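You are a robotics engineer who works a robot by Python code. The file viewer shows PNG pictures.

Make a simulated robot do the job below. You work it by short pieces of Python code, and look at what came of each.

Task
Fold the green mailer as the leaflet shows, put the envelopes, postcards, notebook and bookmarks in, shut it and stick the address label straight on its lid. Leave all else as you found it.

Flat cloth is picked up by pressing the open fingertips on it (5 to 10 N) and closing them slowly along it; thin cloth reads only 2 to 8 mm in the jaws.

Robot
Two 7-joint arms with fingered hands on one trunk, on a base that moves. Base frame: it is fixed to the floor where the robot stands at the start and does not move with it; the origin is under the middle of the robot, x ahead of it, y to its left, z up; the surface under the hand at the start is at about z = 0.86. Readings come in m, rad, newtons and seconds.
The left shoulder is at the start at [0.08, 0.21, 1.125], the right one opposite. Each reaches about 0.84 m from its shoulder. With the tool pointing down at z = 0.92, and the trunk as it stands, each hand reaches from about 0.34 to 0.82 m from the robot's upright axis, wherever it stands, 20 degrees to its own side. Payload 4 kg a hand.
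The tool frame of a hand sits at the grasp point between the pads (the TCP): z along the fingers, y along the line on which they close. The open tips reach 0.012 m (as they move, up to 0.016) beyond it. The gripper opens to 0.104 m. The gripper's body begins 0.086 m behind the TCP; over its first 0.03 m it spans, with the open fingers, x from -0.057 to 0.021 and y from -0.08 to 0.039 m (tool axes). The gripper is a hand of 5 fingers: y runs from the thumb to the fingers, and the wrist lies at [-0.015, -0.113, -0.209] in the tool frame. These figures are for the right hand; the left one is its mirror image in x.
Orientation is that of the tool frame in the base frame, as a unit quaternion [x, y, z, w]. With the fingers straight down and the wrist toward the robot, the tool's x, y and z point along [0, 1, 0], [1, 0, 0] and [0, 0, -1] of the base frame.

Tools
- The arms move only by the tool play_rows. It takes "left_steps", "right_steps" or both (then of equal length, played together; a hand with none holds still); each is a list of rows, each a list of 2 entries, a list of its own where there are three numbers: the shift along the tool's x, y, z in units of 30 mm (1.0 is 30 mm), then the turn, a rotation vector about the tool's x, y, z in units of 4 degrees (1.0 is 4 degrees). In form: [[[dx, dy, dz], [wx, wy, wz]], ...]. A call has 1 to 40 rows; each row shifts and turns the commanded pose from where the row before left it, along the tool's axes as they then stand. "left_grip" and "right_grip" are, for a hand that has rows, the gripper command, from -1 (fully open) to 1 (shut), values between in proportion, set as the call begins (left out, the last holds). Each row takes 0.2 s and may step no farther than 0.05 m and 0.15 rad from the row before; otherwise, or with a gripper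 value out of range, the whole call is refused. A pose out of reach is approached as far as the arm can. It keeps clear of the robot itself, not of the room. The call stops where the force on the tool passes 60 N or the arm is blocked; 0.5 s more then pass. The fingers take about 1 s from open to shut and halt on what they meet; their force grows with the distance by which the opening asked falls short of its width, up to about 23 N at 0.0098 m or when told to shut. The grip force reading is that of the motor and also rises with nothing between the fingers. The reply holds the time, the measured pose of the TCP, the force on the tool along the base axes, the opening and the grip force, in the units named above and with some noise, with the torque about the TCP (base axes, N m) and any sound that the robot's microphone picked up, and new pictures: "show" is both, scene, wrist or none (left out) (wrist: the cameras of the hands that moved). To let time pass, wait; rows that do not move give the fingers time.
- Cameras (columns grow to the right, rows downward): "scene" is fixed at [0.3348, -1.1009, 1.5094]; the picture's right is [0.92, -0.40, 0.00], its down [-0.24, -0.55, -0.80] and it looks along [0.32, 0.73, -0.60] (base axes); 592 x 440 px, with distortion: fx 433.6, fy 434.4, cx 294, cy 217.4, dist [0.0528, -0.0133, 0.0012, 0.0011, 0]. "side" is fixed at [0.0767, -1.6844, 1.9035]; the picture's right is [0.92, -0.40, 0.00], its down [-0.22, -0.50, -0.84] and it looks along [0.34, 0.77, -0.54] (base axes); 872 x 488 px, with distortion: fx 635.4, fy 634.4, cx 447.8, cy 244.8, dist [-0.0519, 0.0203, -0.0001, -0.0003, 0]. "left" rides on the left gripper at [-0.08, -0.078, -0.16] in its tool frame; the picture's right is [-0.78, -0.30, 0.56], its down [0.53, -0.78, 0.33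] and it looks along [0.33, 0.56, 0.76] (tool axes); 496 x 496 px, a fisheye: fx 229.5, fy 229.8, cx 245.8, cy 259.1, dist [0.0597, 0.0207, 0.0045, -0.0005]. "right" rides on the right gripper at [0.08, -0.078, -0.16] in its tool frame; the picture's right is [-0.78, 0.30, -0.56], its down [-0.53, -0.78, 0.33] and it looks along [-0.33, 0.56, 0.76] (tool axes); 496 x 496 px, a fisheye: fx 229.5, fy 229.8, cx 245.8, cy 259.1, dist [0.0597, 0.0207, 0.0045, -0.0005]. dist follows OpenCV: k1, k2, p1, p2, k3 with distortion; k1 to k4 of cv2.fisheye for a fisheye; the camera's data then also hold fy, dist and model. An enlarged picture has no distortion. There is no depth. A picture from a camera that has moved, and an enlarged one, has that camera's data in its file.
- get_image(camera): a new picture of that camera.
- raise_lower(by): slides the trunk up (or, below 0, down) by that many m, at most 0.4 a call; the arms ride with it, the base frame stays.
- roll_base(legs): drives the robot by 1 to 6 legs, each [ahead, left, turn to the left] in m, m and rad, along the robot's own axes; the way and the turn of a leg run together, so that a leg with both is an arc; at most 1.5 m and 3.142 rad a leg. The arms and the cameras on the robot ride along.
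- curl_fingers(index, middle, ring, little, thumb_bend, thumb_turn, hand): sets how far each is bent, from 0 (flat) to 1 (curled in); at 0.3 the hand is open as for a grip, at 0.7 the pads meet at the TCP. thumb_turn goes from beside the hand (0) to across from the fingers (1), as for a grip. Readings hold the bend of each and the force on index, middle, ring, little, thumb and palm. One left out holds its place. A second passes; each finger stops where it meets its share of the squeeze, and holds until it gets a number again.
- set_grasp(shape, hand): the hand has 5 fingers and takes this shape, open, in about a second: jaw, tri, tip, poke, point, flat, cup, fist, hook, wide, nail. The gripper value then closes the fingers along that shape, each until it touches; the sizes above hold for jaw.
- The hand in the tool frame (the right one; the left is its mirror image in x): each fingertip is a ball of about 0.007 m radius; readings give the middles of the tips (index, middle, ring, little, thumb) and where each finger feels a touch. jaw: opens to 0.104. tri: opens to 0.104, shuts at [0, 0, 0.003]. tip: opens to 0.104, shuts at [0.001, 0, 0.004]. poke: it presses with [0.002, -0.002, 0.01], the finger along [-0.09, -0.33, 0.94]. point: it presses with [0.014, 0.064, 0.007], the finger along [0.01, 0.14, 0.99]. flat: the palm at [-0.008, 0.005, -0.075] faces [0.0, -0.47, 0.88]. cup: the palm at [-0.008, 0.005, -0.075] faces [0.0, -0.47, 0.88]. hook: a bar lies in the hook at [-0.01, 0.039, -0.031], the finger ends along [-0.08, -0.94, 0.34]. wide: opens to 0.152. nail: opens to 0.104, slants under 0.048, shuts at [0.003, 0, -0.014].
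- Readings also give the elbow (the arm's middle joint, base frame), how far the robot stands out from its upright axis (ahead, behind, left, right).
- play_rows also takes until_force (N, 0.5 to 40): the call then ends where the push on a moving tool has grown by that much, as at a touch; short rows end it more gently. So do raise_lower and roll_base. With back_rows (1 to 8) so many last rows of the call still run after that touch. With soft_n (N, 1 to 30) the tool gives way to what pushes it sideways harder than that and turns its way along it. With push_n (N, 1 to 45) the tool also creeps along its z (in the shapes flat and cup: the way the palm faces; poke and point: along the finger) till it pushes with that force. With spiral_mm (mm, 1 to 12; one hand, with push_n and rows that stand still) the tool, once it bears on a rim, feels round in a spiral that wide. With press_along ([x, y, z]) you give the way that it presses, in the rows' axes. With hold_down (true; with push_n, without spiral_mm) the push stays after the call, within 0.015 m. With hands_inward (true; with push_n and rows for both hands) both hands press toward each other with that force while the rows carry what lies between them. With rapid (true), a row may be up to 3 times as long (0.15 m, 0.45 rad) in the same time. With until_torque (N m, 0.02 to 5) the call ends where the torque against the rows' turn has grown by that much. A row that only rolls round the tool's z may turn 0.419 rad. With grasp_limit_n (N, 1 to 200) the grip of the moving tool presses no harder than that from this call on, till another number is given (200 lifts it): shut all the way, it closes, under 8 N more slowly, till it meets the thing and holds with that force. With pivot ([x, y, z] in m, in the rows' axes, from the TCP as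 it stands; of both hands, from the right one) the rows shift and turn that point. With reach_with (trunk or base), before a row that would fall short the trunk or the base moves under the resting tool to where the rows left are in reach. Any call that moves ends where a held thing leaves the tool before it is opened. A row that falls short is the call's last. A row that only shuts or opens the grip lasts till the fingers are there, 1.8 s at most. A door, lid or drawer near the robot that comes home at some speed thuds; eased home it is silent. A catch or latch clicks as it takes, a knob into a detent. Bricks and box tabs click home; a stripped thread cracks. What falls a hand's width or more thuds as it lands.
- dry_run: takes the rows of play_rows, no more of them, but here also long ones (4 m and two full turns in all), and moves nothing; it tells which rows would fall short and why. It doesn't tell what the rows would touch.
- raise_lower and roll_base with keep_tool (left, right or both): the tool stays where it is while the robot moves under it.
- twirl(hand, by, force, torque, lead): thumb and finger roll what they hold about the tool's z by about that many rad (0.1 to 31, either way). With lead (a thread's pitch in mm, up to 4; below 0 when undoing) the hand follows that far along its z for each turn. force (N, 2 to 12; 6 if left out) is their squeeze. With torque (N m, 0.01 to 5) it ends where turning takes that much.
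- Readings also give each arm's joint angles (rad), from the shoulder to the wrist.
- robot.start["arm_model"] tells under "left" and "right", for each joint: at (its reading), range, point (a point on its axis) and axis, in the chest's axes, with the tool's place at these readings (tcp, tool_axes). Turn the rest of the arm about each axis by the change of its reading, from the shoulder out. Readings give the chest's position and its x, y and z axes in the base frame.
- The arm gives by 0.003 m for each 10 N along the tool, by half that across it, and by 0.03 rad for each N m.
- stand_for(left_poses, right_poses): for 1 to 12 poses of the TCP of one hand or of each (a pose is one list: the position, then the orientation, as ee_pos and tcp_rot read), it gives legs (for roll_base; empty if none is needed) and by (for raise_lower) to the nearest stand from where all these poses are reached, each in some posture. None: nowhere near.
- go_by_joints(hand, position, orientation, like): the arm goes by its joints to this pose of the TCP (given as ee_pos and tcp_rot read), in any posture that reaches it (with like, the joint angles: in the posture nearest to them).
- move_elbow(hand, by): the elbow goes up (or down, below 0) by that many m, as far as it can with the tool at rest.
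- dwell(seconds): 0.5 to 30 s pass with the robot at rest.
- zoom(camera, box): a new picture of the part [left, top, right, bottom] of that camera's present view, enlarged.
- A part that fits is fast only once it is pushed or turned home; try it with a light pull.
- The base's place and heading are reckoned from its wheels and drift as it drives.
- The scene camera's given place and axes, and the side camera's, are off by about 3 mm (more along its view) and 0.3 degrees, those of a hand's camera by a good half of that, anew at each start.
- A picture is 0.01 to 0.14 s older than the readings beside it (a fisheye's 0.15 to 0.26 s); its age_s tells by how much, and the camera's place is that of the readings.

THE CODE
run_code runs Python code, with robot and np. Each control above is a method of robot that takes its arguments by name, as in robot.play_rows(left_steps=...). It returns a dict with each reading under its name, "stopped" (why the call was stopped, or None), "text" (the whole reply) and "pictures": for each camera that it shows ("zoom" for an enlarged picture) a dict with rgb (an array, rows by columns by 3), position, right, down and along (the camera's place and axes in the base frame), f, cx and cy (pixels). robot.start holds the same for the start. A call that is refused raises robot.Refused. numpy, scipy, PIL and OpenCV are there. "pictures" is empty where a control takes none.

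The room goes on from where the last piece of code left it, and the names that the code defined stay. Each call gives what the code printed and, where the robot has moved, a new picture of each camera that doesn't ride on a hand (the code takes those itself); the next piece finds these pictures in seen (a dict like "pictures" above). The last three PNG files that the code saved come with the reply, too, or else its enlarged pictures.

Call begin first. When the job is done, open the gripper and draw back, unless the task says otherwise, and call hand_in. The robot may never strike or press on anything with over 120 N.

Request:
begin()

```text
The code runs in /workdir/runs/start0.
t: 0.0
left_ee_pos: [0.529, 0.0726, 1.0593]
left_tcp_rot: [0.706, 0.708, 0.0, -0.001]
left_ft_force: [0.2, -1.3, 0.8]
left_torque: [-0.02, 0.0, -0.02]
left_width: 0.1037
left_gripper_force: 0.1
left_shape: jaw
left_bend: [0.3, 0.3, 0.3, 0.3, 0.3, 0.97]
left_finger forces: [0.0, 0.1, 0.0, 0.0, 0.0, 0.0]
left_fingertips: [[-0.0062, 0.0577, 0.0032], [0.0109, 0.0589, 0.0039], [0.0273, 0.0596, -0.0001], [0.0432, 0.0576, -0.0192], [0.0, -0.0585, 0.0019]]
left_joint angles: [-0.661, 1.203, 0.4, 1.635, -0.675, -2.016, -0.157]
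left_elbow: [0.2902, 0.0349, 0.9997]
right_ee_pos: [0.4807, -0.2866, 1.1186]
right_tcp_rot: [0.707, 0.707, 0.0, -0.001]
right_ft_force: [-0.2, 0.4, 0.8]
right_torque: [0.0, -0.03, 0.01]
right_width: 0.1035
right_gripper_force: 0.0
right_shape: jaw
right_bend: [0.3, 0.3, 0.3, 0.3, 0.3, 0.97]
right_finger forces: [0.0, 0.0, 0.0, 0.0, 0.0, 0.0]
right_fingertips: [[0.006, 0.0582, 0.0027], [-0.0112, 0.0587, 0.0038], [-0.0282, 0.0596, 0.0009], [-0.0423, 0.0583, -0.019], [-0.0003, -0.0584, 0.0025]]
right_joint angles: [0.859, 1.485, -0.607, 1.721, 1.11, -2.014, 0.494]
right_elbow: [0.2648, -0.4428, 1.0796]
trunk travel left (down, up): [-0.5, 0.34]
robot x, y, heading: [0.0014, 0.0026, -0.006]
stands out: [0.604, 0.27, 0.299, 0.52]
chest position: [0.0036, -0.0015, 1.1251]
chest axes: [[1.0, 0.0, -0.0028], [0.0, 1.0, 0.0013], [0.0028, -0.0013, 1.0]]
at 0 s; pictures: scene, side
```

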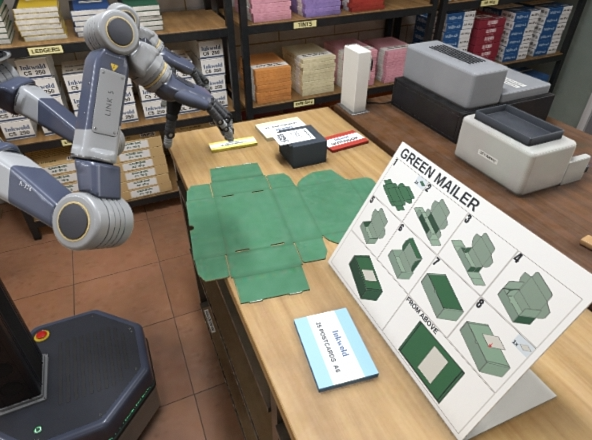

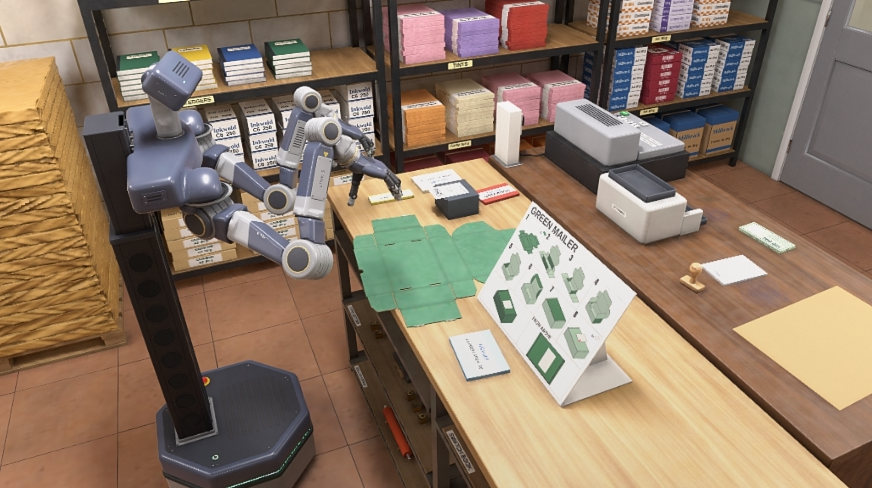

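```python
from PIL import Image
def sv(p,name): Image.fromarray(p['rgb']).save(name)
r=robot.zoom(camera='scene',box=[320,130,592,440]); sv(r['pictures']['zoom'],'a.png')
r=robot.zoom(camera='scene',box=[170,100,390,320]); sv(r['pictures']['zoom'],'b.png')
r=robot.zoom(camera='side',box=[340,150,560,340]); sv(r['pictures']['zoom'],'c.png')
print(r['pictures']['zoom'].keys(), r['pictures']['zoom']['rgb'].shape)
print(robot.start.keys()); print(robot.start['arm_model'])
```

```text
dict_keys(['position', 'right', 'down', 'along', 'f', 'cx', 'cy', 'age_s', 'rgb']) (487, 872, 3)
dict_keys(['stopped', 'text', 't', 'left_ee_pos', 'left_tcp_rot', 'left_ft_force', 'left_torque', 'left_width', 'left_gripper_force', 'left_shape', 'left_bend', 'left_finger forces', 'left_fingertips', 'left_joint angles', 'left_elbow', 'right_ee_pos', 'right_tcp_rot', 'right_ft_force', 'right_torque', 'right_width', 'right_gripper_force', 'right_shape', 'right_bend', 'right_finger forces', 'right_fingertips', 'right_joint angles', 'right_elbow', 'trunk travel left (down, up)', 'robot x, y, heading', 'stands out', 'chest position', 'chest axes', 'pictures', 'arm_model'])
{'left': {'at': [-0.66096, 1.2034, 0.40038, 1.6345, -0.67492, -2.01498, -0.15656], 'range': [[-1.8675, 1.8675], [-1.15192, 2.16421], [-2.56563, 2.56563], [0.03491, 2.56563], [-2.86234, 2.86234], [-2.00713, 2.00713], [-3.00197, 3.00197]], 'point': [[0.0767, 0.2115, 0.07], [0.0769, 0.2114, 0.0], [0.1433, 0.1598, -0.032], [0.2882, 0.0373, -0.1241], [0.3161, 0.0623, -0.0335], [0.4079, 0.0913, 0.1464], [0.4503, 0.0912, 0.0907]], 'axis': [[-0.0028, 0.0013, 1.0], [-0.6138, -0.7894, -0.0007], [-0.7377, 0.5733, 0.3565], [-0.4557, -0.8125, 0.3636], [-0.4501, -0.1421, -0.8816], [0.1241, -0.9876, 0.0958], [-0.6051, 0.0012, 0.7962]], 'slides': [False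, False, False, False, False, False, False], 'tcp': [0.5222, 0.0759, -0.0623], 'tool_axes': [[0.0, 1.0, -0.0015], [1.0, 0.0, 0.0041], [0.0041, -0.0015, -1.0]]}, 'right': {'at': [0.8594, 1.48545, -0.60703, 1.72055, 1.1109, -2.01446, 0.49428], 'range': [[-1.8675, 1.8675], [-1.15192, 2.16421], [-2.56563, 2.56563], [0.03491, 2.56563], [-2.86234, 2.86234], [-2.00713, 2.00713], [-3.00197, 3.00197]], 'point': [[0.0767, -0.2085, 0.0706], [0.0769, -0.2086, 0.0006], [0.1355, -0.2765, -0.0068], [0.2626, -0.4414, -0.0405], [0.2841, -0.3862, 0.0376], [0.3602, -0.2986, 0.2054], [0.4026, -0.2987, 0.1496]], 'axis': [[0.0028, -0.0013, -1.0], [-0.7575, -0.6529, -0.0013], [0.6507, -0.7548, -0.0825], [-0.592, -0.5724, 0.5674], [0.3731, 0.4295, 0.8224], [0.3774, -0.88, 0.2884], [0.6054, -0.0011, -0.7959]], 'slides': [False, False, False, False, False, False, False], 'tcp': [0.4746, -0.2839, -0.0034], 'tool_axes': [[0.0002, 1.0, -0.0013], [1.0, -0.0002, 0.0045], [0.0045, -0.0013, -1.0]]}}
at 0 s; pictures: a.png, b.png, c.png
```

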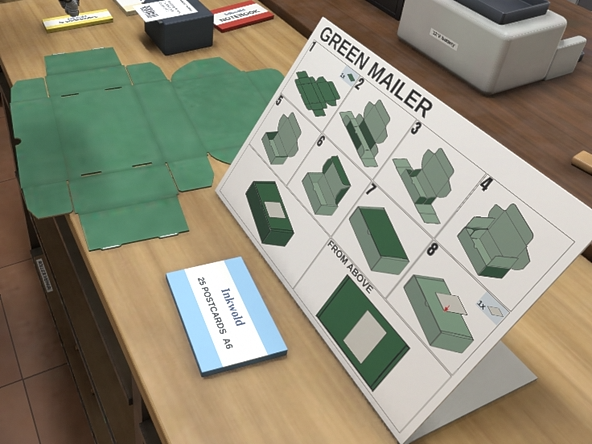

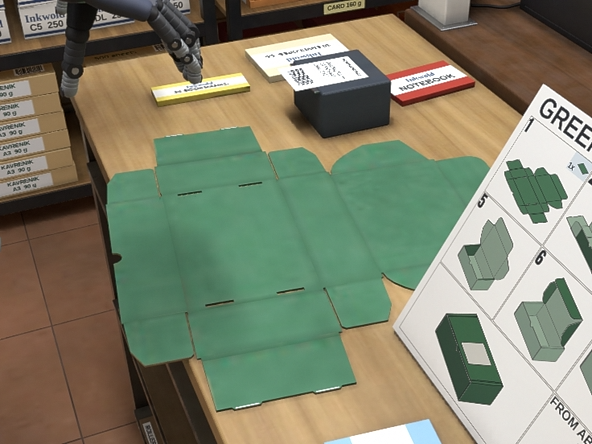

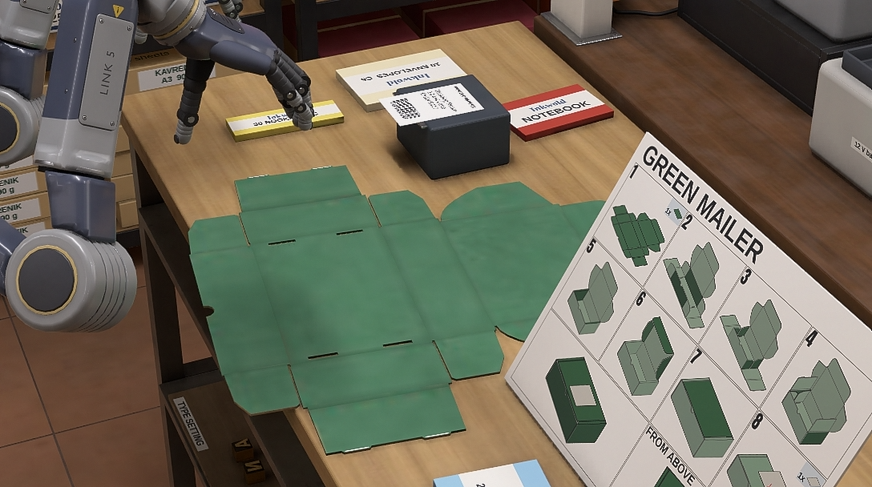

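```python
r=robot.zoom(camera='side',box=[505,210,625,320]); sv(r['pictures']['zoom'],'a.png')
r=robot.zoom(camera='side',box=[475,250,585,360]); sv(r['pictures']['zoom'],'b.png')
r=robot.zoom(camera='side',box=[510,290,620,400]); sv(r['pictures']['zoom'],'c.png')
```

```text
at 0 s; pictures: a.png, b.png, c.png
```

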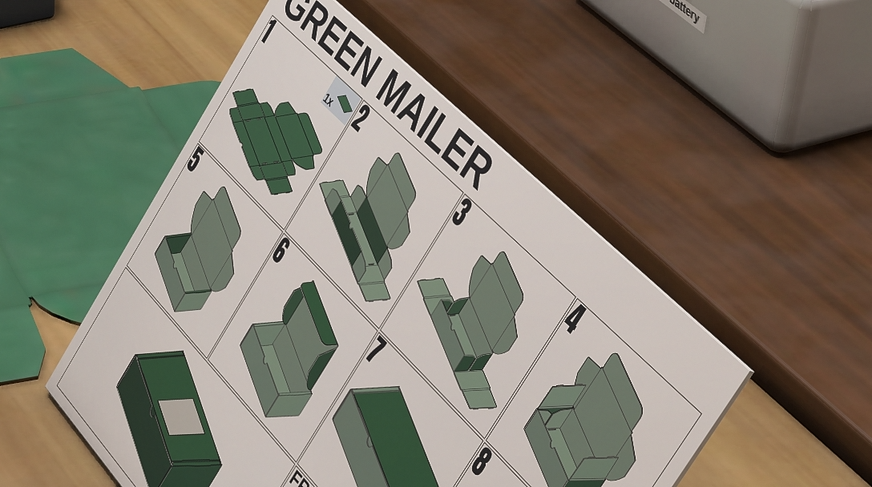

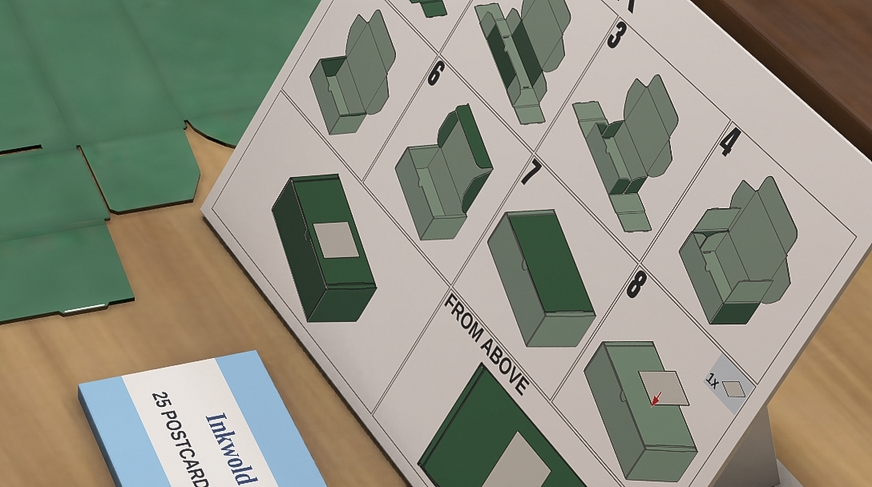

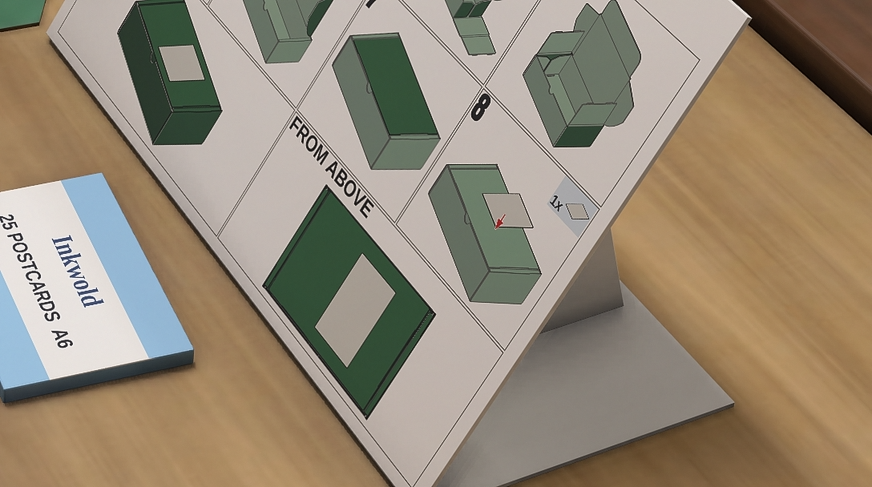

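```python
r=robot.get_image(camera='left'); sv(r['pictures']['left'],'a.png'); print({k:v for k,v in r['pictures']['left'].items() if k!='rgb'})
r=robot.get_image(camera='right'); sv(r['pictures']['right'],'b.png')
print({k:v for k,v in robot.start['pictures']['scene'].items() if k!='rgb'})
```

```text
{'position': array([ 0.45  , -0.008 ,  1.2191]), 'right': array([-0.2991, -0.7747, -0.5571]), 'down': array([-0.7766,  0.5369, -0.3297]), 'along': array([ 0.5545,  0.334 , -0.7622]), 'f': 229.5, 'cx': 245.8, 'cy': 259.1, 'fy': 229.8, 'dist': array([ 0.0597,  0.0207,  0.0045, -0.0005]), 'model': 'fisheye', 'age_s': 0.242}
{'position': array([ 0.3348, -1.1009,  1.5094]), 'right': array([ 0.9154, -0.4026,  0.    ]), 'down': array([-0.24  , -0.5457, -0.8029]), 'along': array([ 0.3232,  0.735 , -0.5961]), 'f': 433.6, 'cx': 294.0, 'cy': 217.4, 'fy': 434.4, 'dist': array([ 0.0528, -0.0133,  0.0012,  0.0011,  0.    ]), 'model': 'radial', 'age_s': 0.118}
at 0 s; pictures: a.png, b.png
```

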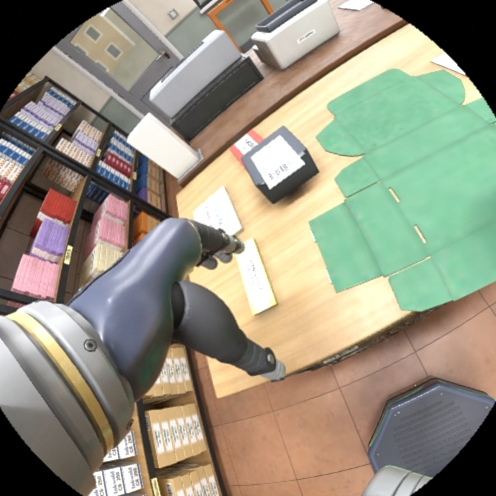

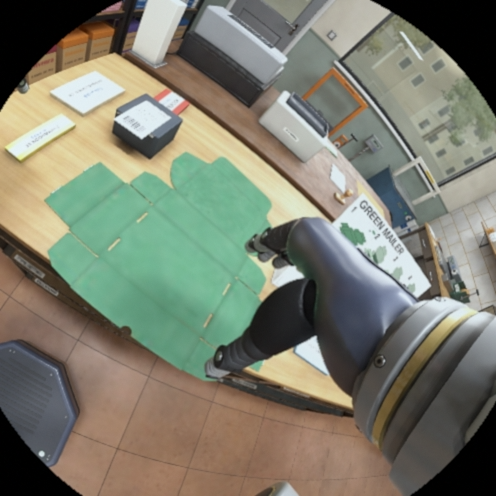

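```python
import cv2
from scipy.spatial.transform import Rotation as Rot
def proj(p,P):
    P=np.asarray(P,float); sh=P.shape[:-1]; P=P.reshape(-1,3)
    d=P-np.array(p['position'])
    x=d@np.array(p['right']); y=d@np.array(p['down']); z=d@np.array(p['along'])
    fx=p['f']; fy=p.get('fy',fx); m=p.get('model')
    if m=='fisheye':
        rr=np.hypot(x,y)+1e-12; th=np.arctan2(rr,z); k=p['dist']
        td=th*(1+k[0]*th**2+k[1]*th**4+k[2]*th**6+k[3]*th**8)
        u=td*x/rr; v=td*y/rr
    else:
        z=np.where(z>1e-3,z,1e-3)
        u=x/z; v=y/z
        if m=='radial':
            k1,k2,p1,p2,k3=p['dist']; r2=u*u+v*v; s=1+k1*r2+k2*r2**2+k3*r2**3
            u,v=u*s+2*p1*u*v+p2*(r2+2*u*u), v*s+p1*(r2+2*v*v)+2*p2*u*v
    return np.stack([fx*u+p['cx'],fy*v+p['cy']],-1).reshape(sh+(2,))
def ray(p,uv):
    fx=p['f']; fy=p.get('fy',fx); m=p.get('model')
    u=(uv[0]-p['cx'])/fx; v=(uv[1]-p['cy'])/fy
    if m=='fisheye':
        td=np.hypot(u,v)+1e-12; th=td; k=p['dist']
        for i in range(30): th=td/(1+k[0]*th**2+k[1]*th**4+k[2]*th**6+k[3]*th**8)
        c=np.array([np.sin(th)*u/td,np.sin(th)*v/td,np.cos(th)])
    else:
        if m=='radial':
            u,v=cv2.undistortPoints(np.array([[[u,v]]]),np.eye(3),np.array(p['dist']))[0,0]
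        c=np.array([u,v,1.]); c/=np.linalg.norm(c)
    return np.array(p['position']), c[0]*np.array(p['right'])+c[1]*np.array(p['down'])+c[2]*np.array(p['along'])
def onz(p,uv,z):
    o,d=ray(p,uv); return o+d*(z-o[2])/d[2]
def tri(*pairs):
    A=np.zeros((3,3)); b=np.zeros(3); rs=[]
    for p,uv in pairs:
        o,d=ray(p,uv); d=d/np.linalg.norm(d); M=np.eye(3)-np.outer(d,d); A+=M; b+=M@o; rs.append((o,M))
    X=np.linalg.solve(A,b); return X,[float(np.linalg.norm(M@(X-o))) for o,M in rs]
def ortho(p,z,xr,yr,res=0.001,grid=0.05):
    # up = +x, left = +y
    xs=np.arange(xr[1],xr[0],-res); ys=np.arange(yr[1],yr[0],-res)
    X,Y=np.meshgrid(xs,ys,indexing='ij')
    uv=proj(p,np.stack([X,Y,np.full_like(X,z)],-1)).astype(np.float32)
    im=cv2.remap(p['rgb'],uv[...,0],uv[...,1],cv2.INTER_CUBIC)
    im=np.ascontiguousarray(im)
    if grid:
        for x in np.arange(np.ceil(xr[0]/grid)*grid,xr[1],grid):
            r_=int(round((xr[1]-x)/res)); cv2.line(im,(0,r_),(12,r_),(255,0,0),1); cv2.putText(im,'%.2f'%x,(14,r_+4),0,0.4,(255,0,0),1)
            for y in np.arange(np.ceil(yr[0]/grid)*grid,yr[1],grid):
                c=int(round((yr[1]-y)/res)); cv2.circle(im,(c,r_),1,(255,0,0),-1)
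        for y in np.arange(np.ceil(yr[0]/grid)*grid,yr[1],grid):
            c=int(round((yr[1]-y)/res)); cv2.line(im,(c,0),(c,12),(255,0,0),1); cv2.putText(im,'%.2f'%y,(c-15,24),0,0.35,(255,0,0),1)
    return im
def si(im,name): Image.fromarray(im).save(name)
Z=lambda cam,box: robot.zoom(camera=cam,box=box)['pictures']['zoom']
G=lambda cam: robot.get_image(camera=cam)['pictures'][cam]
p1=Z('side',[330,150,560,390]); p2=Z('scene',[160,100,420,400])
si(ortho(p1,0.86,(0.35,1.05),(-0.6,0.45),0.001),'a.png')
si(ortho(p2,0.86,(0.35,1.05),(-0.6,0.45),0.001),'b.png')
si(ortho(G('right'),0.86,(0.35,1.05),(-0.6,0.45),0.001),'c.png')
```

```text
at 0 s; pictures: a.png, b.png, c.png
```

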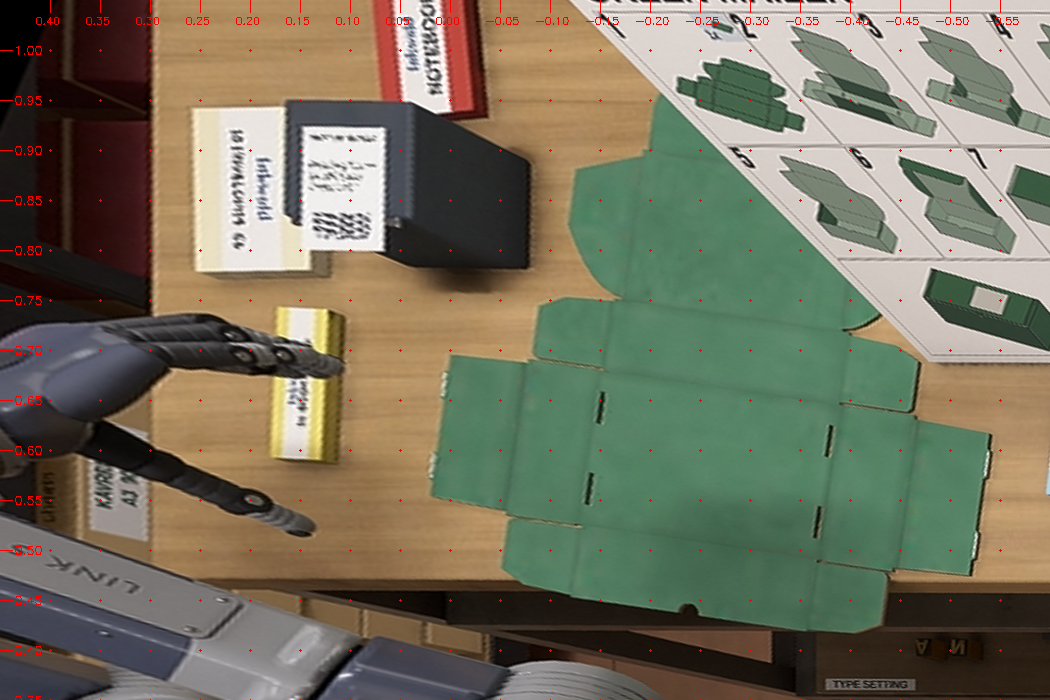

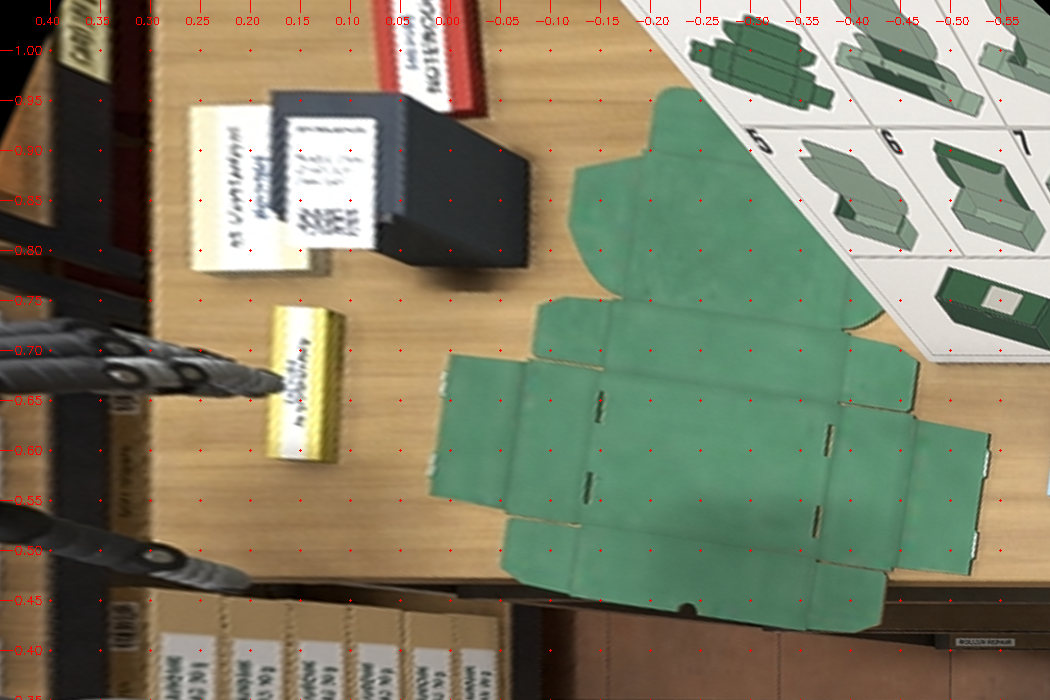

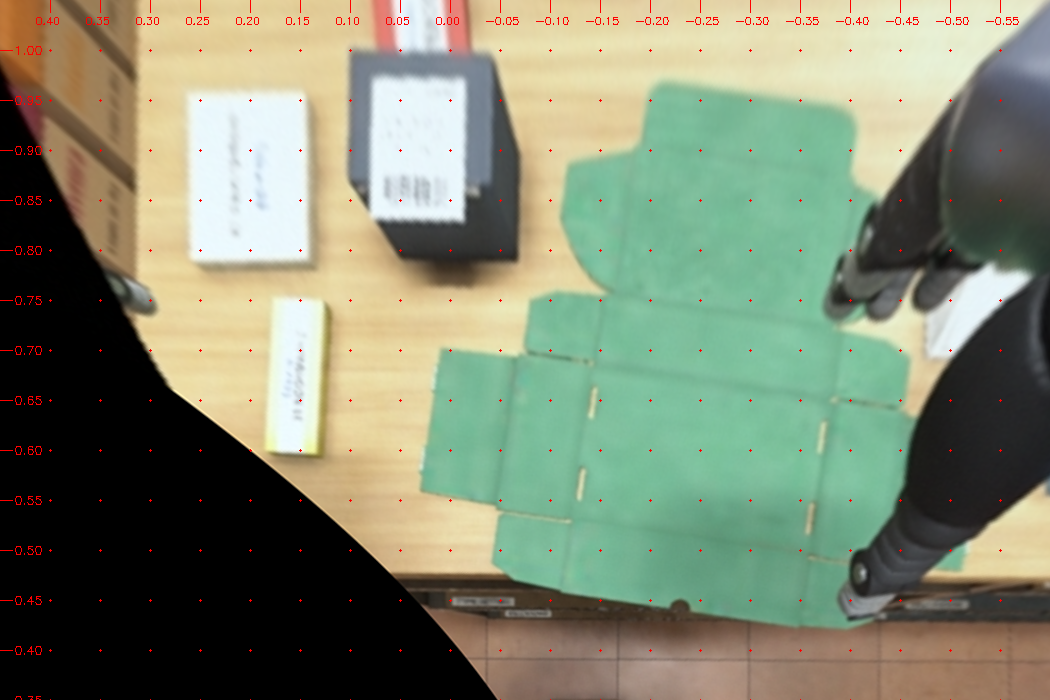

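```python
ps=robot.start['pictures']['side']; pc=robot.start['pictures']['scene']
TL=tri((ps,(533,201)),(pc,(402,142))); BL=tri((ps,(477,297)),(pc,(327,262)))
print(TL,BL)
BR=onz(ps,(562,405),0.862); BL=onz(ps,(477,297),0.862); print(BL,BR)
o,d=ray(ps,(533,201)); t=(BL[1]-o[1])/d[1]; TL=o+d*t; print(TL)
U=BR-BL; V=TL-BL
def planeview(u0,u1,v0,v1,W=1100):
    L=np.linalg.norm(U)*(u1-u0); H=int(W*np.linalg.norm(V)*(v1-v0)/L)
    uu,vv=np.meshgrid(np.linspace(u0,u1,W),np.linspace(v1,v0,H))
    P=BL+uu[...,None]*U+vv[...,None]*V
    out=None
    uv=proj(pc,P); b=[int(uv[...,0].min()),int(uv[...,1].min()),min(592,int(uv[...,0].max())+1),min(440,int(uv[...,1].max())+1)]
    uv=proj(ps,P); b=[int(uv[...,0].min()),int(uv[...,1].min()),int(uv[...,0].max())+1,int(uv[...,1].max())+1]
    p=Z('side',b); uv=proj(p,P).astype(np.float32)
    return cv2.remap(p['rgb'],uv[...,0],uv[...,1],cv2.INTER_CUBIC)
si(planeview(0,0.52,0.33,0.92),'a.png'); si(planeview(0.48,1,0.33,0.92),'b.png'); si(planeview(0,1,0,0.4),'c.png')
```

```text
(array([ 0.84726964, -0.46861899,  1.11337363]), [0.00026739244481913246, 0.00026739244481899374]) (array([ 0.68583402, -0.48478892,  0.864928  ]), [0.0011834582333206344, 0.0011834582333207554])
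[ 0.68886596 -0.48124043  0.862     ] [ 0.69073344 -0.90165265  0.862     ]
[ 0.8391443  -0.48124043  1.12188958]
at 0 s; pictures: a.png, b.png, c.png
```

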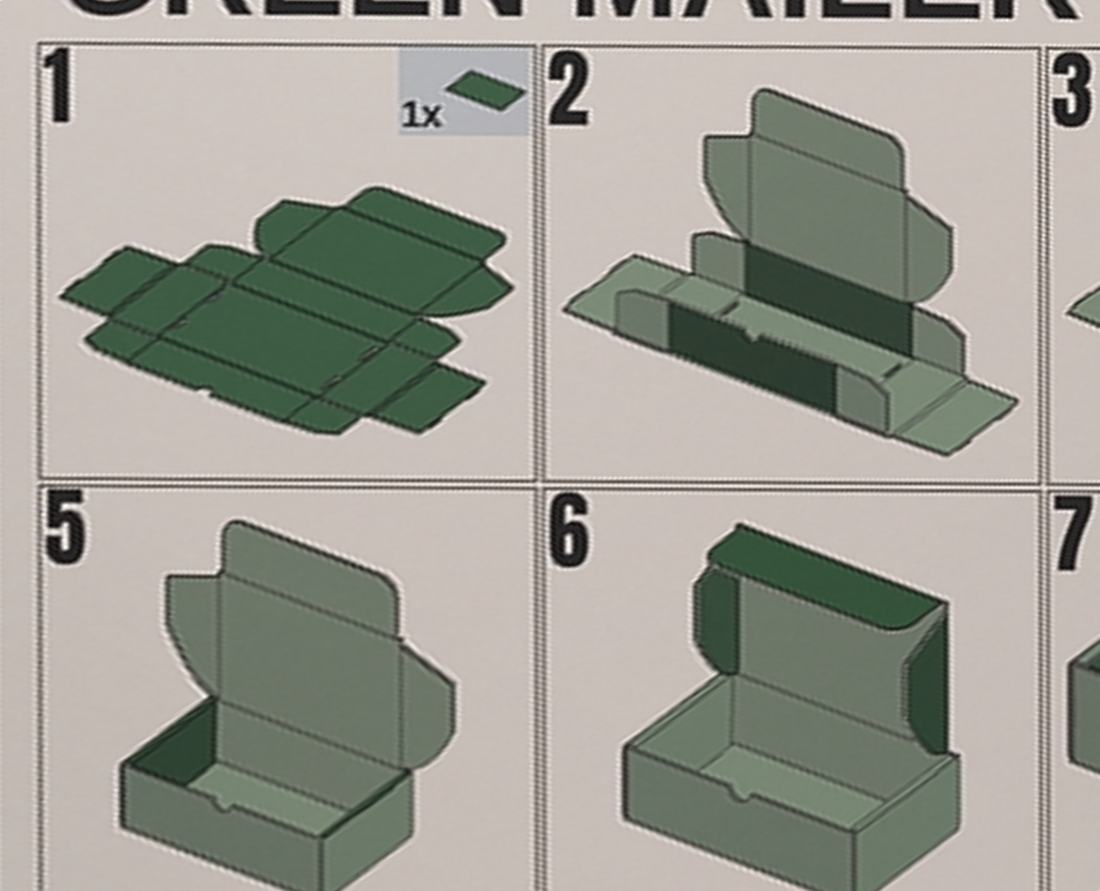

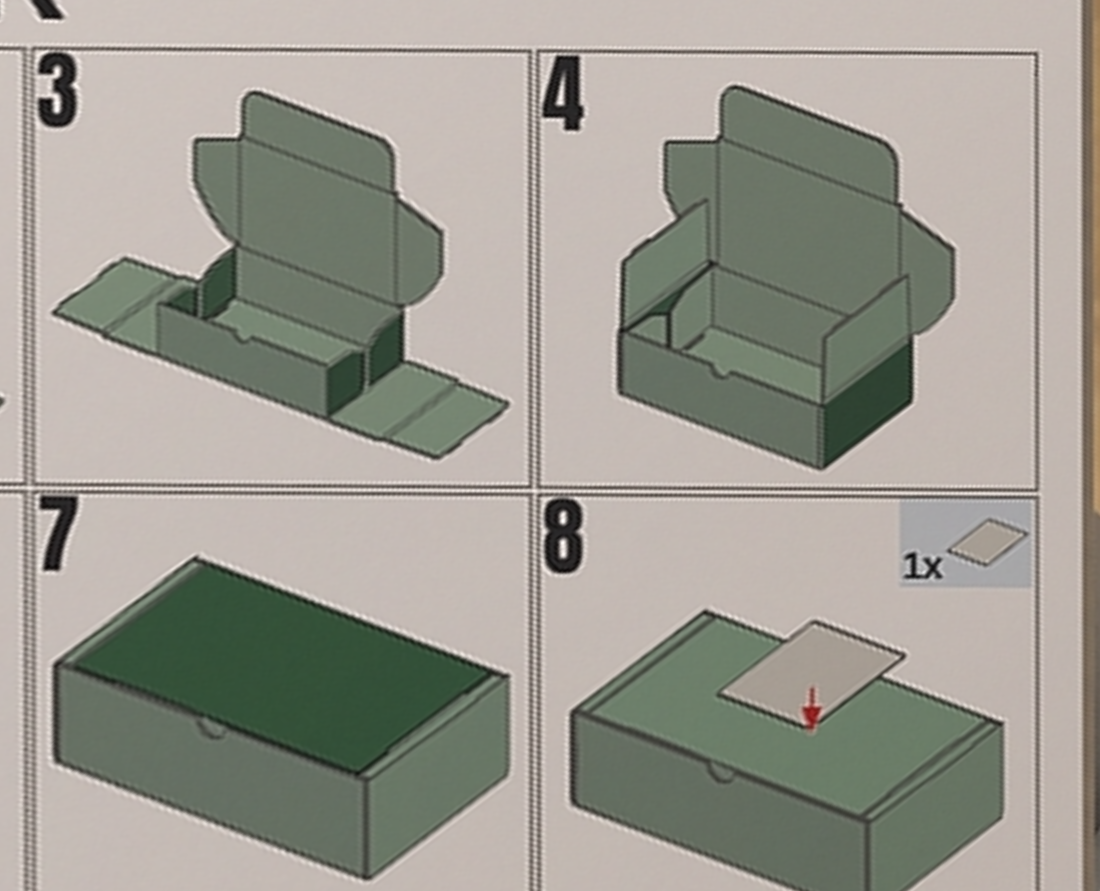

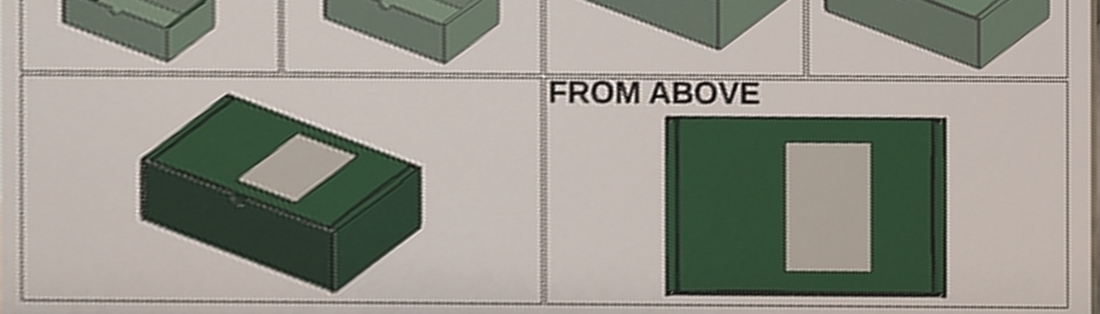

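```python
pa=Z('scene',[180,215,340,315]); sv(pa,'a.png')
pb=Z('side',[345,200,495,290]); sv(pb,'b.png')
pc_=Z('side',[390,160,535,240]); sv(pc_,'c.png')
```

```text
at 0 s; pictures: a.png, b.png, c.png
```

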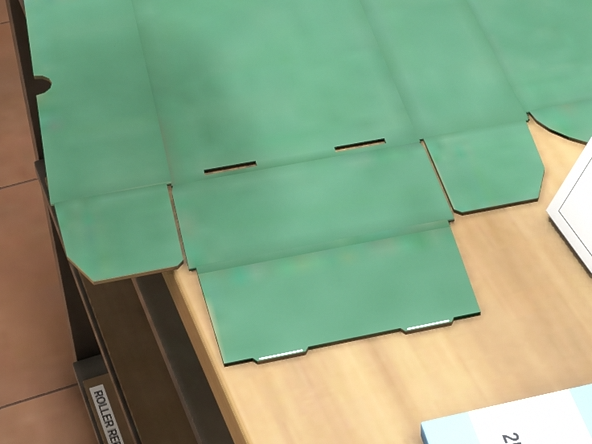

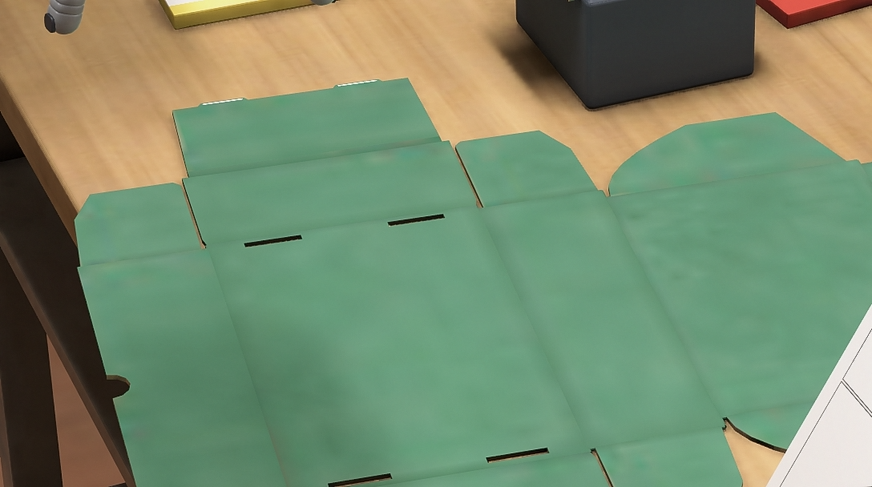

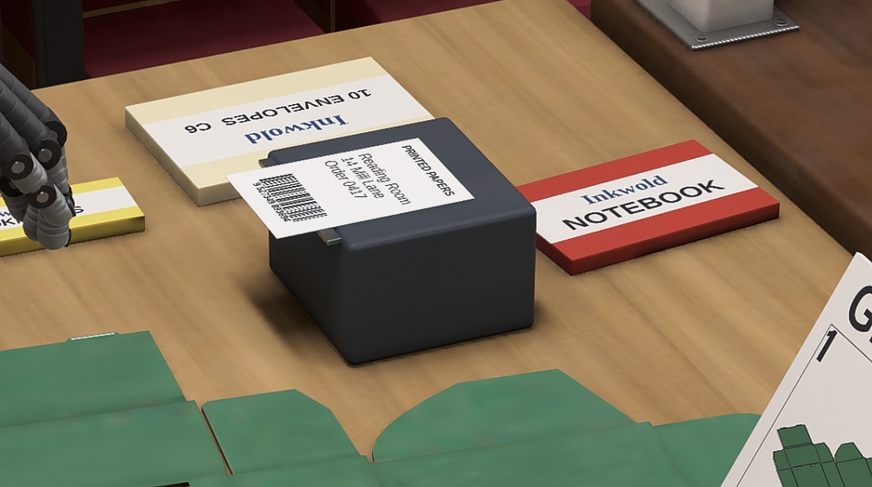

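```python
def orthoF(p,O,ang,z,ar,br,res=0.0005,grid=0.02,lab=True):
    # frame: a along (cos,sin), b to its left. picture up=+a, left=+b
    A=np.arange(ar[1],ar[0],-res); B=np.arange(br[1],br[0],-res)
    a,b=np.meshgrid(A,B,indexing='ij'); c,s=np.cos(ang),np.sin(ang)
    P=np.stack([O[0]+a*c-b*s,O[1]+a*s+b*c,np.full_like(a,z)],-1)
    uv=proj(p,P).astype(np.float32)
    im=np.ascontiguousarray(cv2.remap(p['rgb'],uv[...,0],uv[...,1],cv2.INTER_CUBIC))
    if grid:
        for x in np.arange(np.ceil(ar[0]/grid)*grid,ar[1],grid):
            r_=int(round((ar[1]-x)/res)); cv2.putText(im,'%d'%round(x*1000),(2,r_+4),0,0.4,(255,0,0),1)
            for y in np.arange(np.ceil(br[0]/grid)*grid,br[1],grid):
                cc=int(round((br[1]-y)/res)); cv2.circle(im,(cc,r_),1,(255,0,0),-1)
        for y in np.arange(np.ceil(br[0]/grid)*grid,br[1],grid):
            cc=int(round((br[1]-y)/res)); cv2.putText(im,'%d'%round(y*1000),(cc-14,12),0,0.35,(255,0,0),1)
    return im
O=np.array([0.585,-0.260]); ang=np.radians(-8.3)
pR=Z('right',[30,130,290,400]); pL=Z('left',[300,60,496,330]); pS=Z('side',[345,200,525,335])
si(orthoF(pS,O,ang,0.862,(-0.17,0.40),(-0.3,0.3)),'a.png')
si(orthoF(pR,O,ang,0.862,(-0.17,0.40),(-0.3,0.3)),'b.png')
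si(orthoF(pL,O,ang,0.862,(-0.17,0.40),(-0.3,0.3)),'c.png')
```

```text
at 0 s; pictures: a.png, b.png, c.png
```

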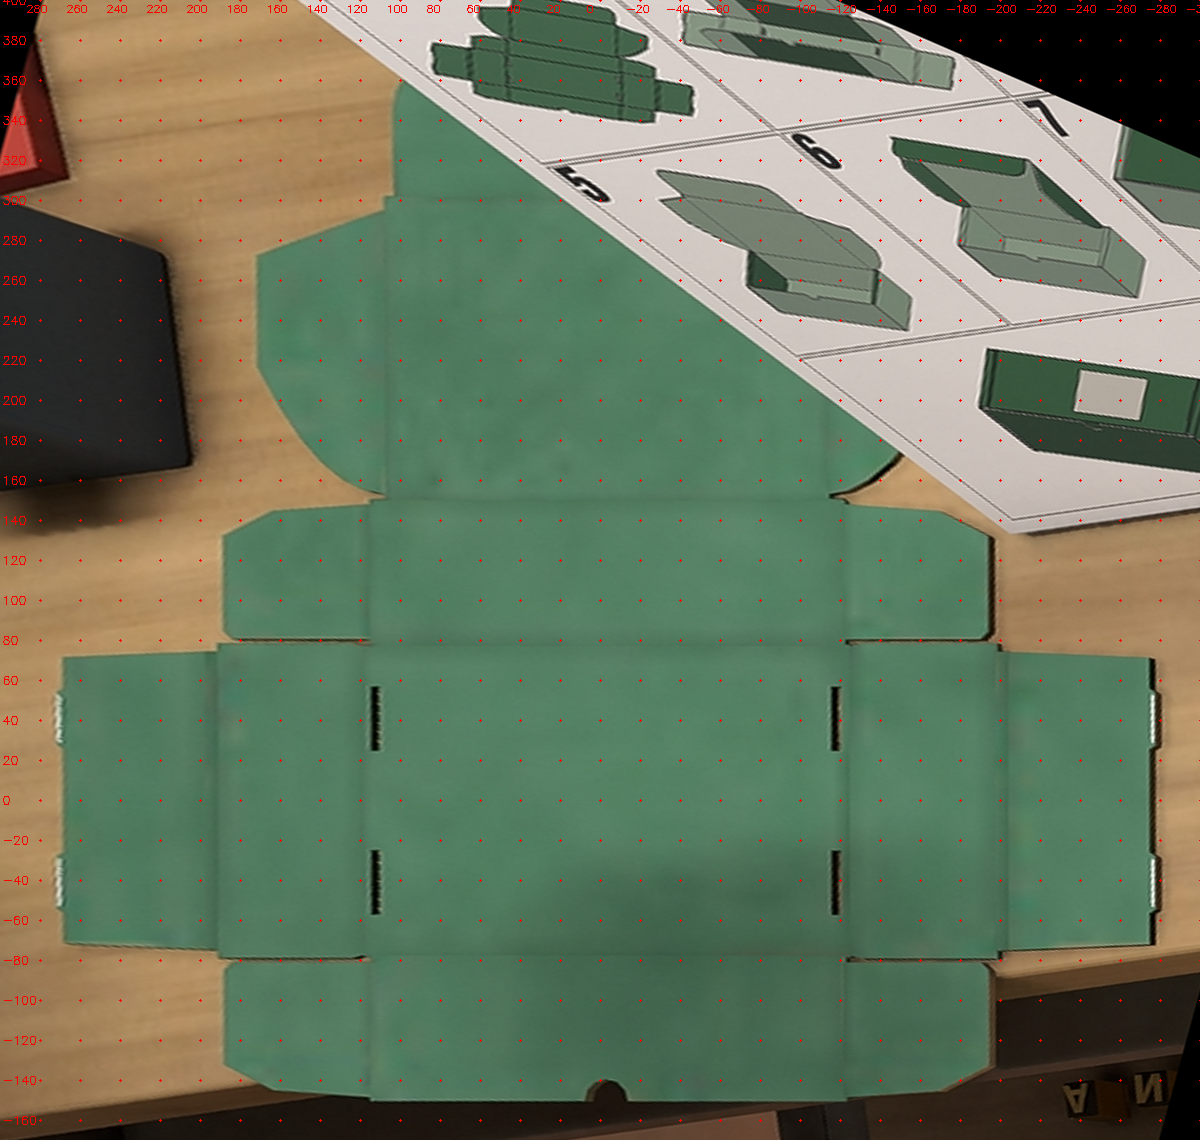

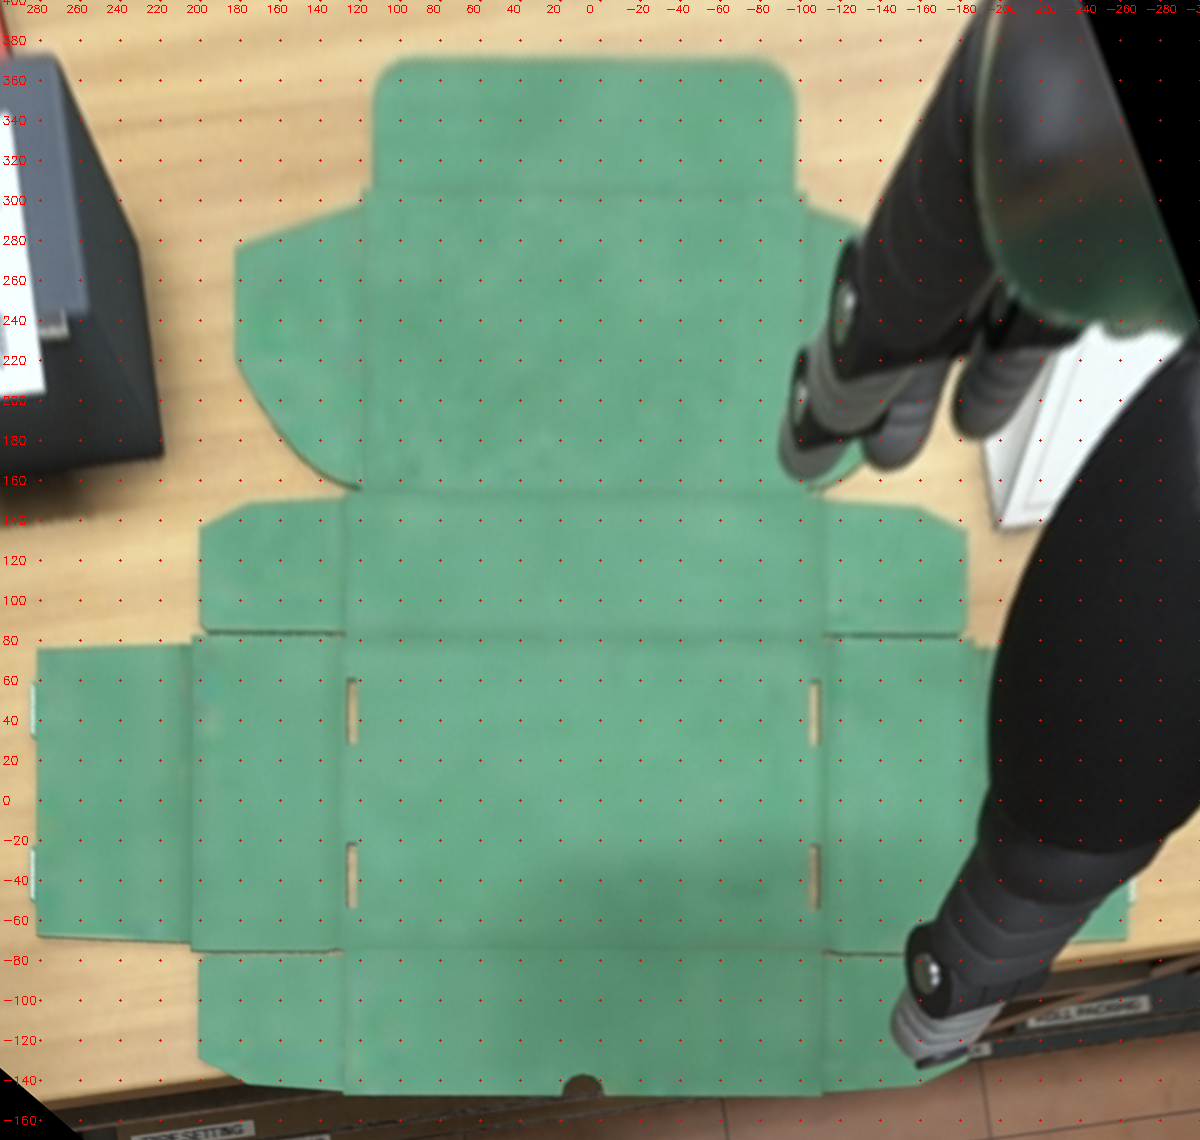

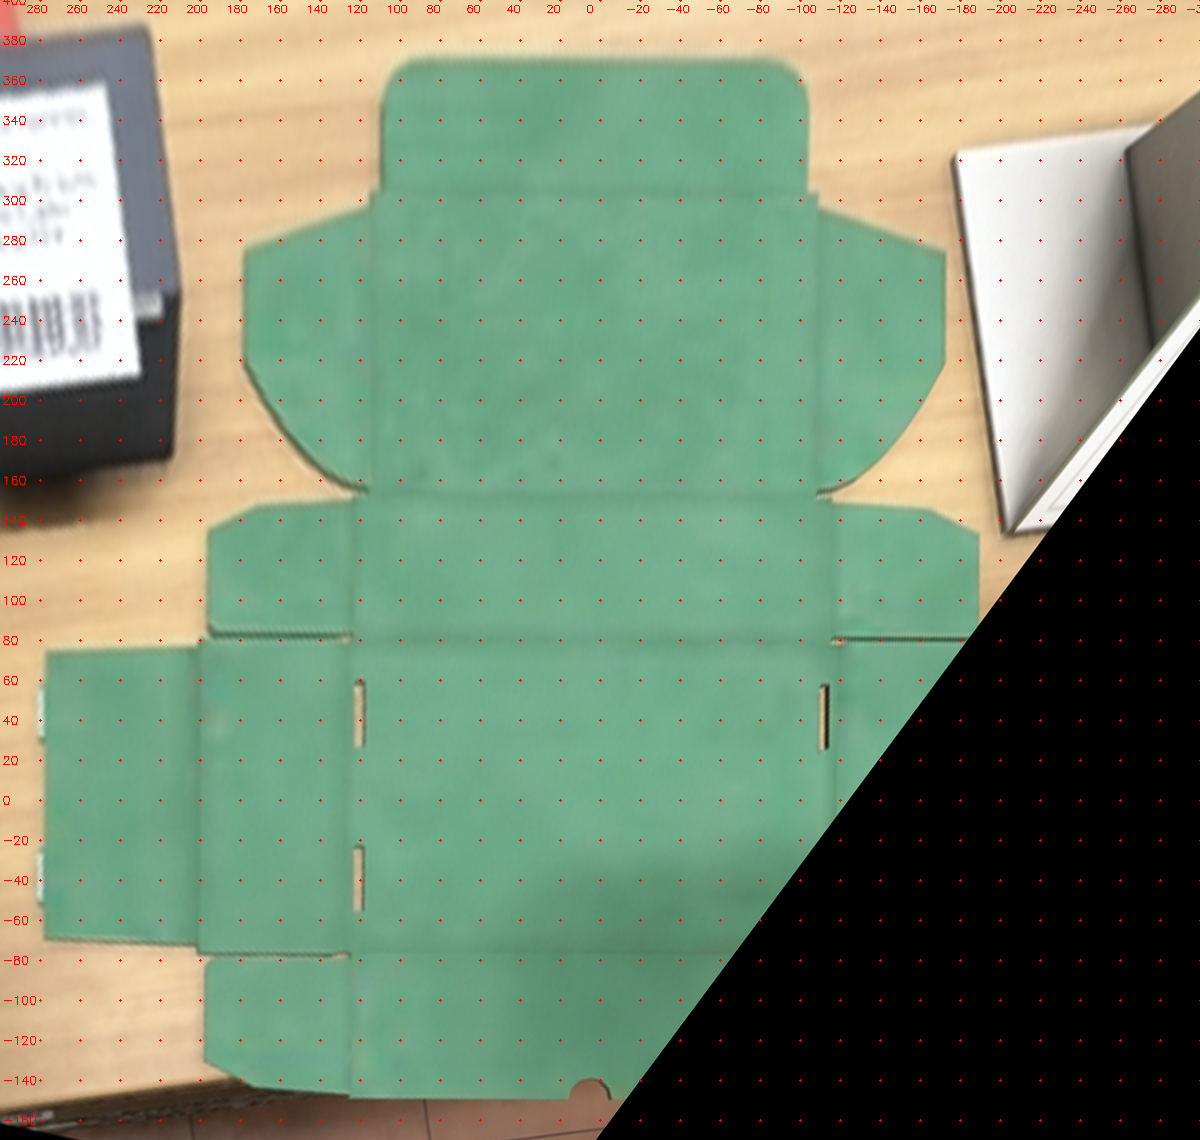

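```python
S={'r':robot.start}
CMD={}
def upd(r):
    S['r']=r; return r
def meas(h):
    r=S['r']; return np.array(r[h+'_ee_pos'],float), Rot.from_quat(r[h+'_tcp_rot']).as_matrix()
def tips(h):
    p,R=meas(h); return p+np.array(S['r'][h+'_fingertips'])@R.T
def rows_from(p,R,way):
    rows=[]
    for q,Q in way:
        d=R.T@(q-p)/0.03; w=Rot.from_matrix(R.T@Q).as_rotvec()/np.radians(4)
        rows.append([d.tolist(),w.tolist()]); p,R=q,Q
    return rows
def interp(p,R,q,Q,n):
    rv=Rot.from_matrix(R.T@Q).as_rotvec()
    return [(p+(q-p)*(i/n), R@Rot.from_rotvec(rv*i/n).as_matrix()) for i in range(1,n+1)]
def nsteps(p,R,q,Q,step,rstep):
    return max(1,int(np.ceil(max(np.linalg.norm(q-p)/step,np.linalg.norm(Rot.from_matrix(R.T@Q).as_rotvec())/rstep))))
def start(h):
    return CMD[h] if h in CMD else meas(h)
def brief(r,hs=('left','right')):
    s='t=%.1f stopped=%s'%(r['t'],r['stopped'])
    for h in hs:
        s+='\n %s p=%s F=%s w=%.4f ff=%s'%(h,np.round(r[h+'_ee_pos'],4).tolist(),r[h+'_ft_force'],r[h+'_width'],r[h+'_finger forces'])
        if h in CMD:
            p,R=meas(h); s+=' err=%s mm %.1f deg'%(np.round((p-CMD[h][0])*1000,1).tolist(),np.degrees(np.linalg.norm(Rot.from_matrix(R.T@CMD[h][1]).as_rotvec())))
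    known=set(r.keys())
    extra=[l for l in r['text'].split('\n') if l.split(':')[0] not in known and not l.startswith('at ')]
    if extra: s+='\n EXTRA '+' | '.join(extra)
    for k in r:
        if k not in robot.start: s+='\n %s: %s'%(k,r[k])
    print(s)
r=upd(robot.raise_lower(by=0.15)); brief(r)
r=upd(robot.roll_base(legs=[[-0.02,-0.26,0.0]])); brief(r); print(r['text'])
```

```text
t=2.4 stopped=None
 left p=[0.5288, 0.0729, 1.2088] F=[-0.8, 0.2, 0.7] w=0.1037 ff=[0.0, 0.0, 0.1, 0.0, 0.0, 0.0]
 right p=[0.4812, -0.2853, 1.2673] F=[-0.5, 0.0, 0.3] w=0.1035 ff=[0.1, 0.0, 0.0, 0.1, 0.1, 0.0]
t=5.0 stopped=None
 left p=[0.5099, -0.188, 1.2101] F=[-0.2, -0.2, 0.7] w=0.1037 ff=[0.0, 0.0, 0.0, 0.0, 0.0, 0.0]
 right p=[0.4632, -0.5483, 1.2678] F=[0.5, -0.2, 0.4] w=0.1035 ff=[0.0, 0.0, 0.0, 0.1, 0.0, 0.0]
t: 5.0
left_ee_pos: [0.5099, -0.188, 1.2101]
left_tcp_rot: [0.707, 0.707, 0.001, -0.002]
left_ft_force: [-0.2, -0.2, 0.7]
left_torque: [-0.03, -0.02, -0.02]
left_width: 0.1037
left_gripper_force: 0.0
left_shape: jaw
left_bend: [0.3, 0.3, 0.3, 0.3, 0.3, 0.97]
left_finger forces: [0.0, 0.0, 0.0, 0.0, 0.0, 0.0]
left_fingertips: [[-0.0062, 0.0577, 0.0032], [0.0109, 0.0589, 0.0039], [0.0273, 0.0596, -0.0001], [0.0432, 0.0576, -0.0192], [0.0, -0.0585, 0.0019]]
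left_joint angles: [-0.66, 1.211, 0.4, 1.63, -0.679, -2.019, -0.159]
left_elbow: [0.2736, -0.2234, 1.1493]
right_ee_pos: [0.4632, -0.5483, 1.2678]
right_tcp_rot: [0.707, 0.707, 0.0, -0.002]
right_ft_force: [0.5, -0.2, 0.4]
right_torque: [-0.03, -0.03, 0.0]
right_width: 0.1035
right_gripper_force: 0.0
right_shape: jaw
right_bend: [0.3, 0.3, 0.3, 0.3, 0.3, 0.97]
right_finger forces: [0.0, 0.0, 0.0, 0.1, 0.0, 0.0]
right_fingertips: [[0.006, 0.0582, 0.0027], [-0.0112, 0.0587, 0.0038], [-0.0282, 0.0596, 0.0009], [-0.0423, 0.0583, -0.019], [-0.0003, -0.0584, 0.0025]]
right_joint angles: [0.857, 1.492, -0.602, 1.714, 1.115, -2.019, 0.496]
right_elbow: [0.2465, -0.7038, 1.2323]
trunk travel left (down, up): [-0.648, 0.192]
robot x, y, heading: [-0.0183, -0.2576, -0.004]
stands out: [0.604, 0.27, 0.299, 0.52]
chest position: [-0.0153, -0.2613, 1.272]
chest axes: [[1.0, -0.0014, -0.0027], [0.0014, 1.0, 0.0016], [0.0027, -0.0016, 1.0]]
at 5 s; pictures: scene, side
```

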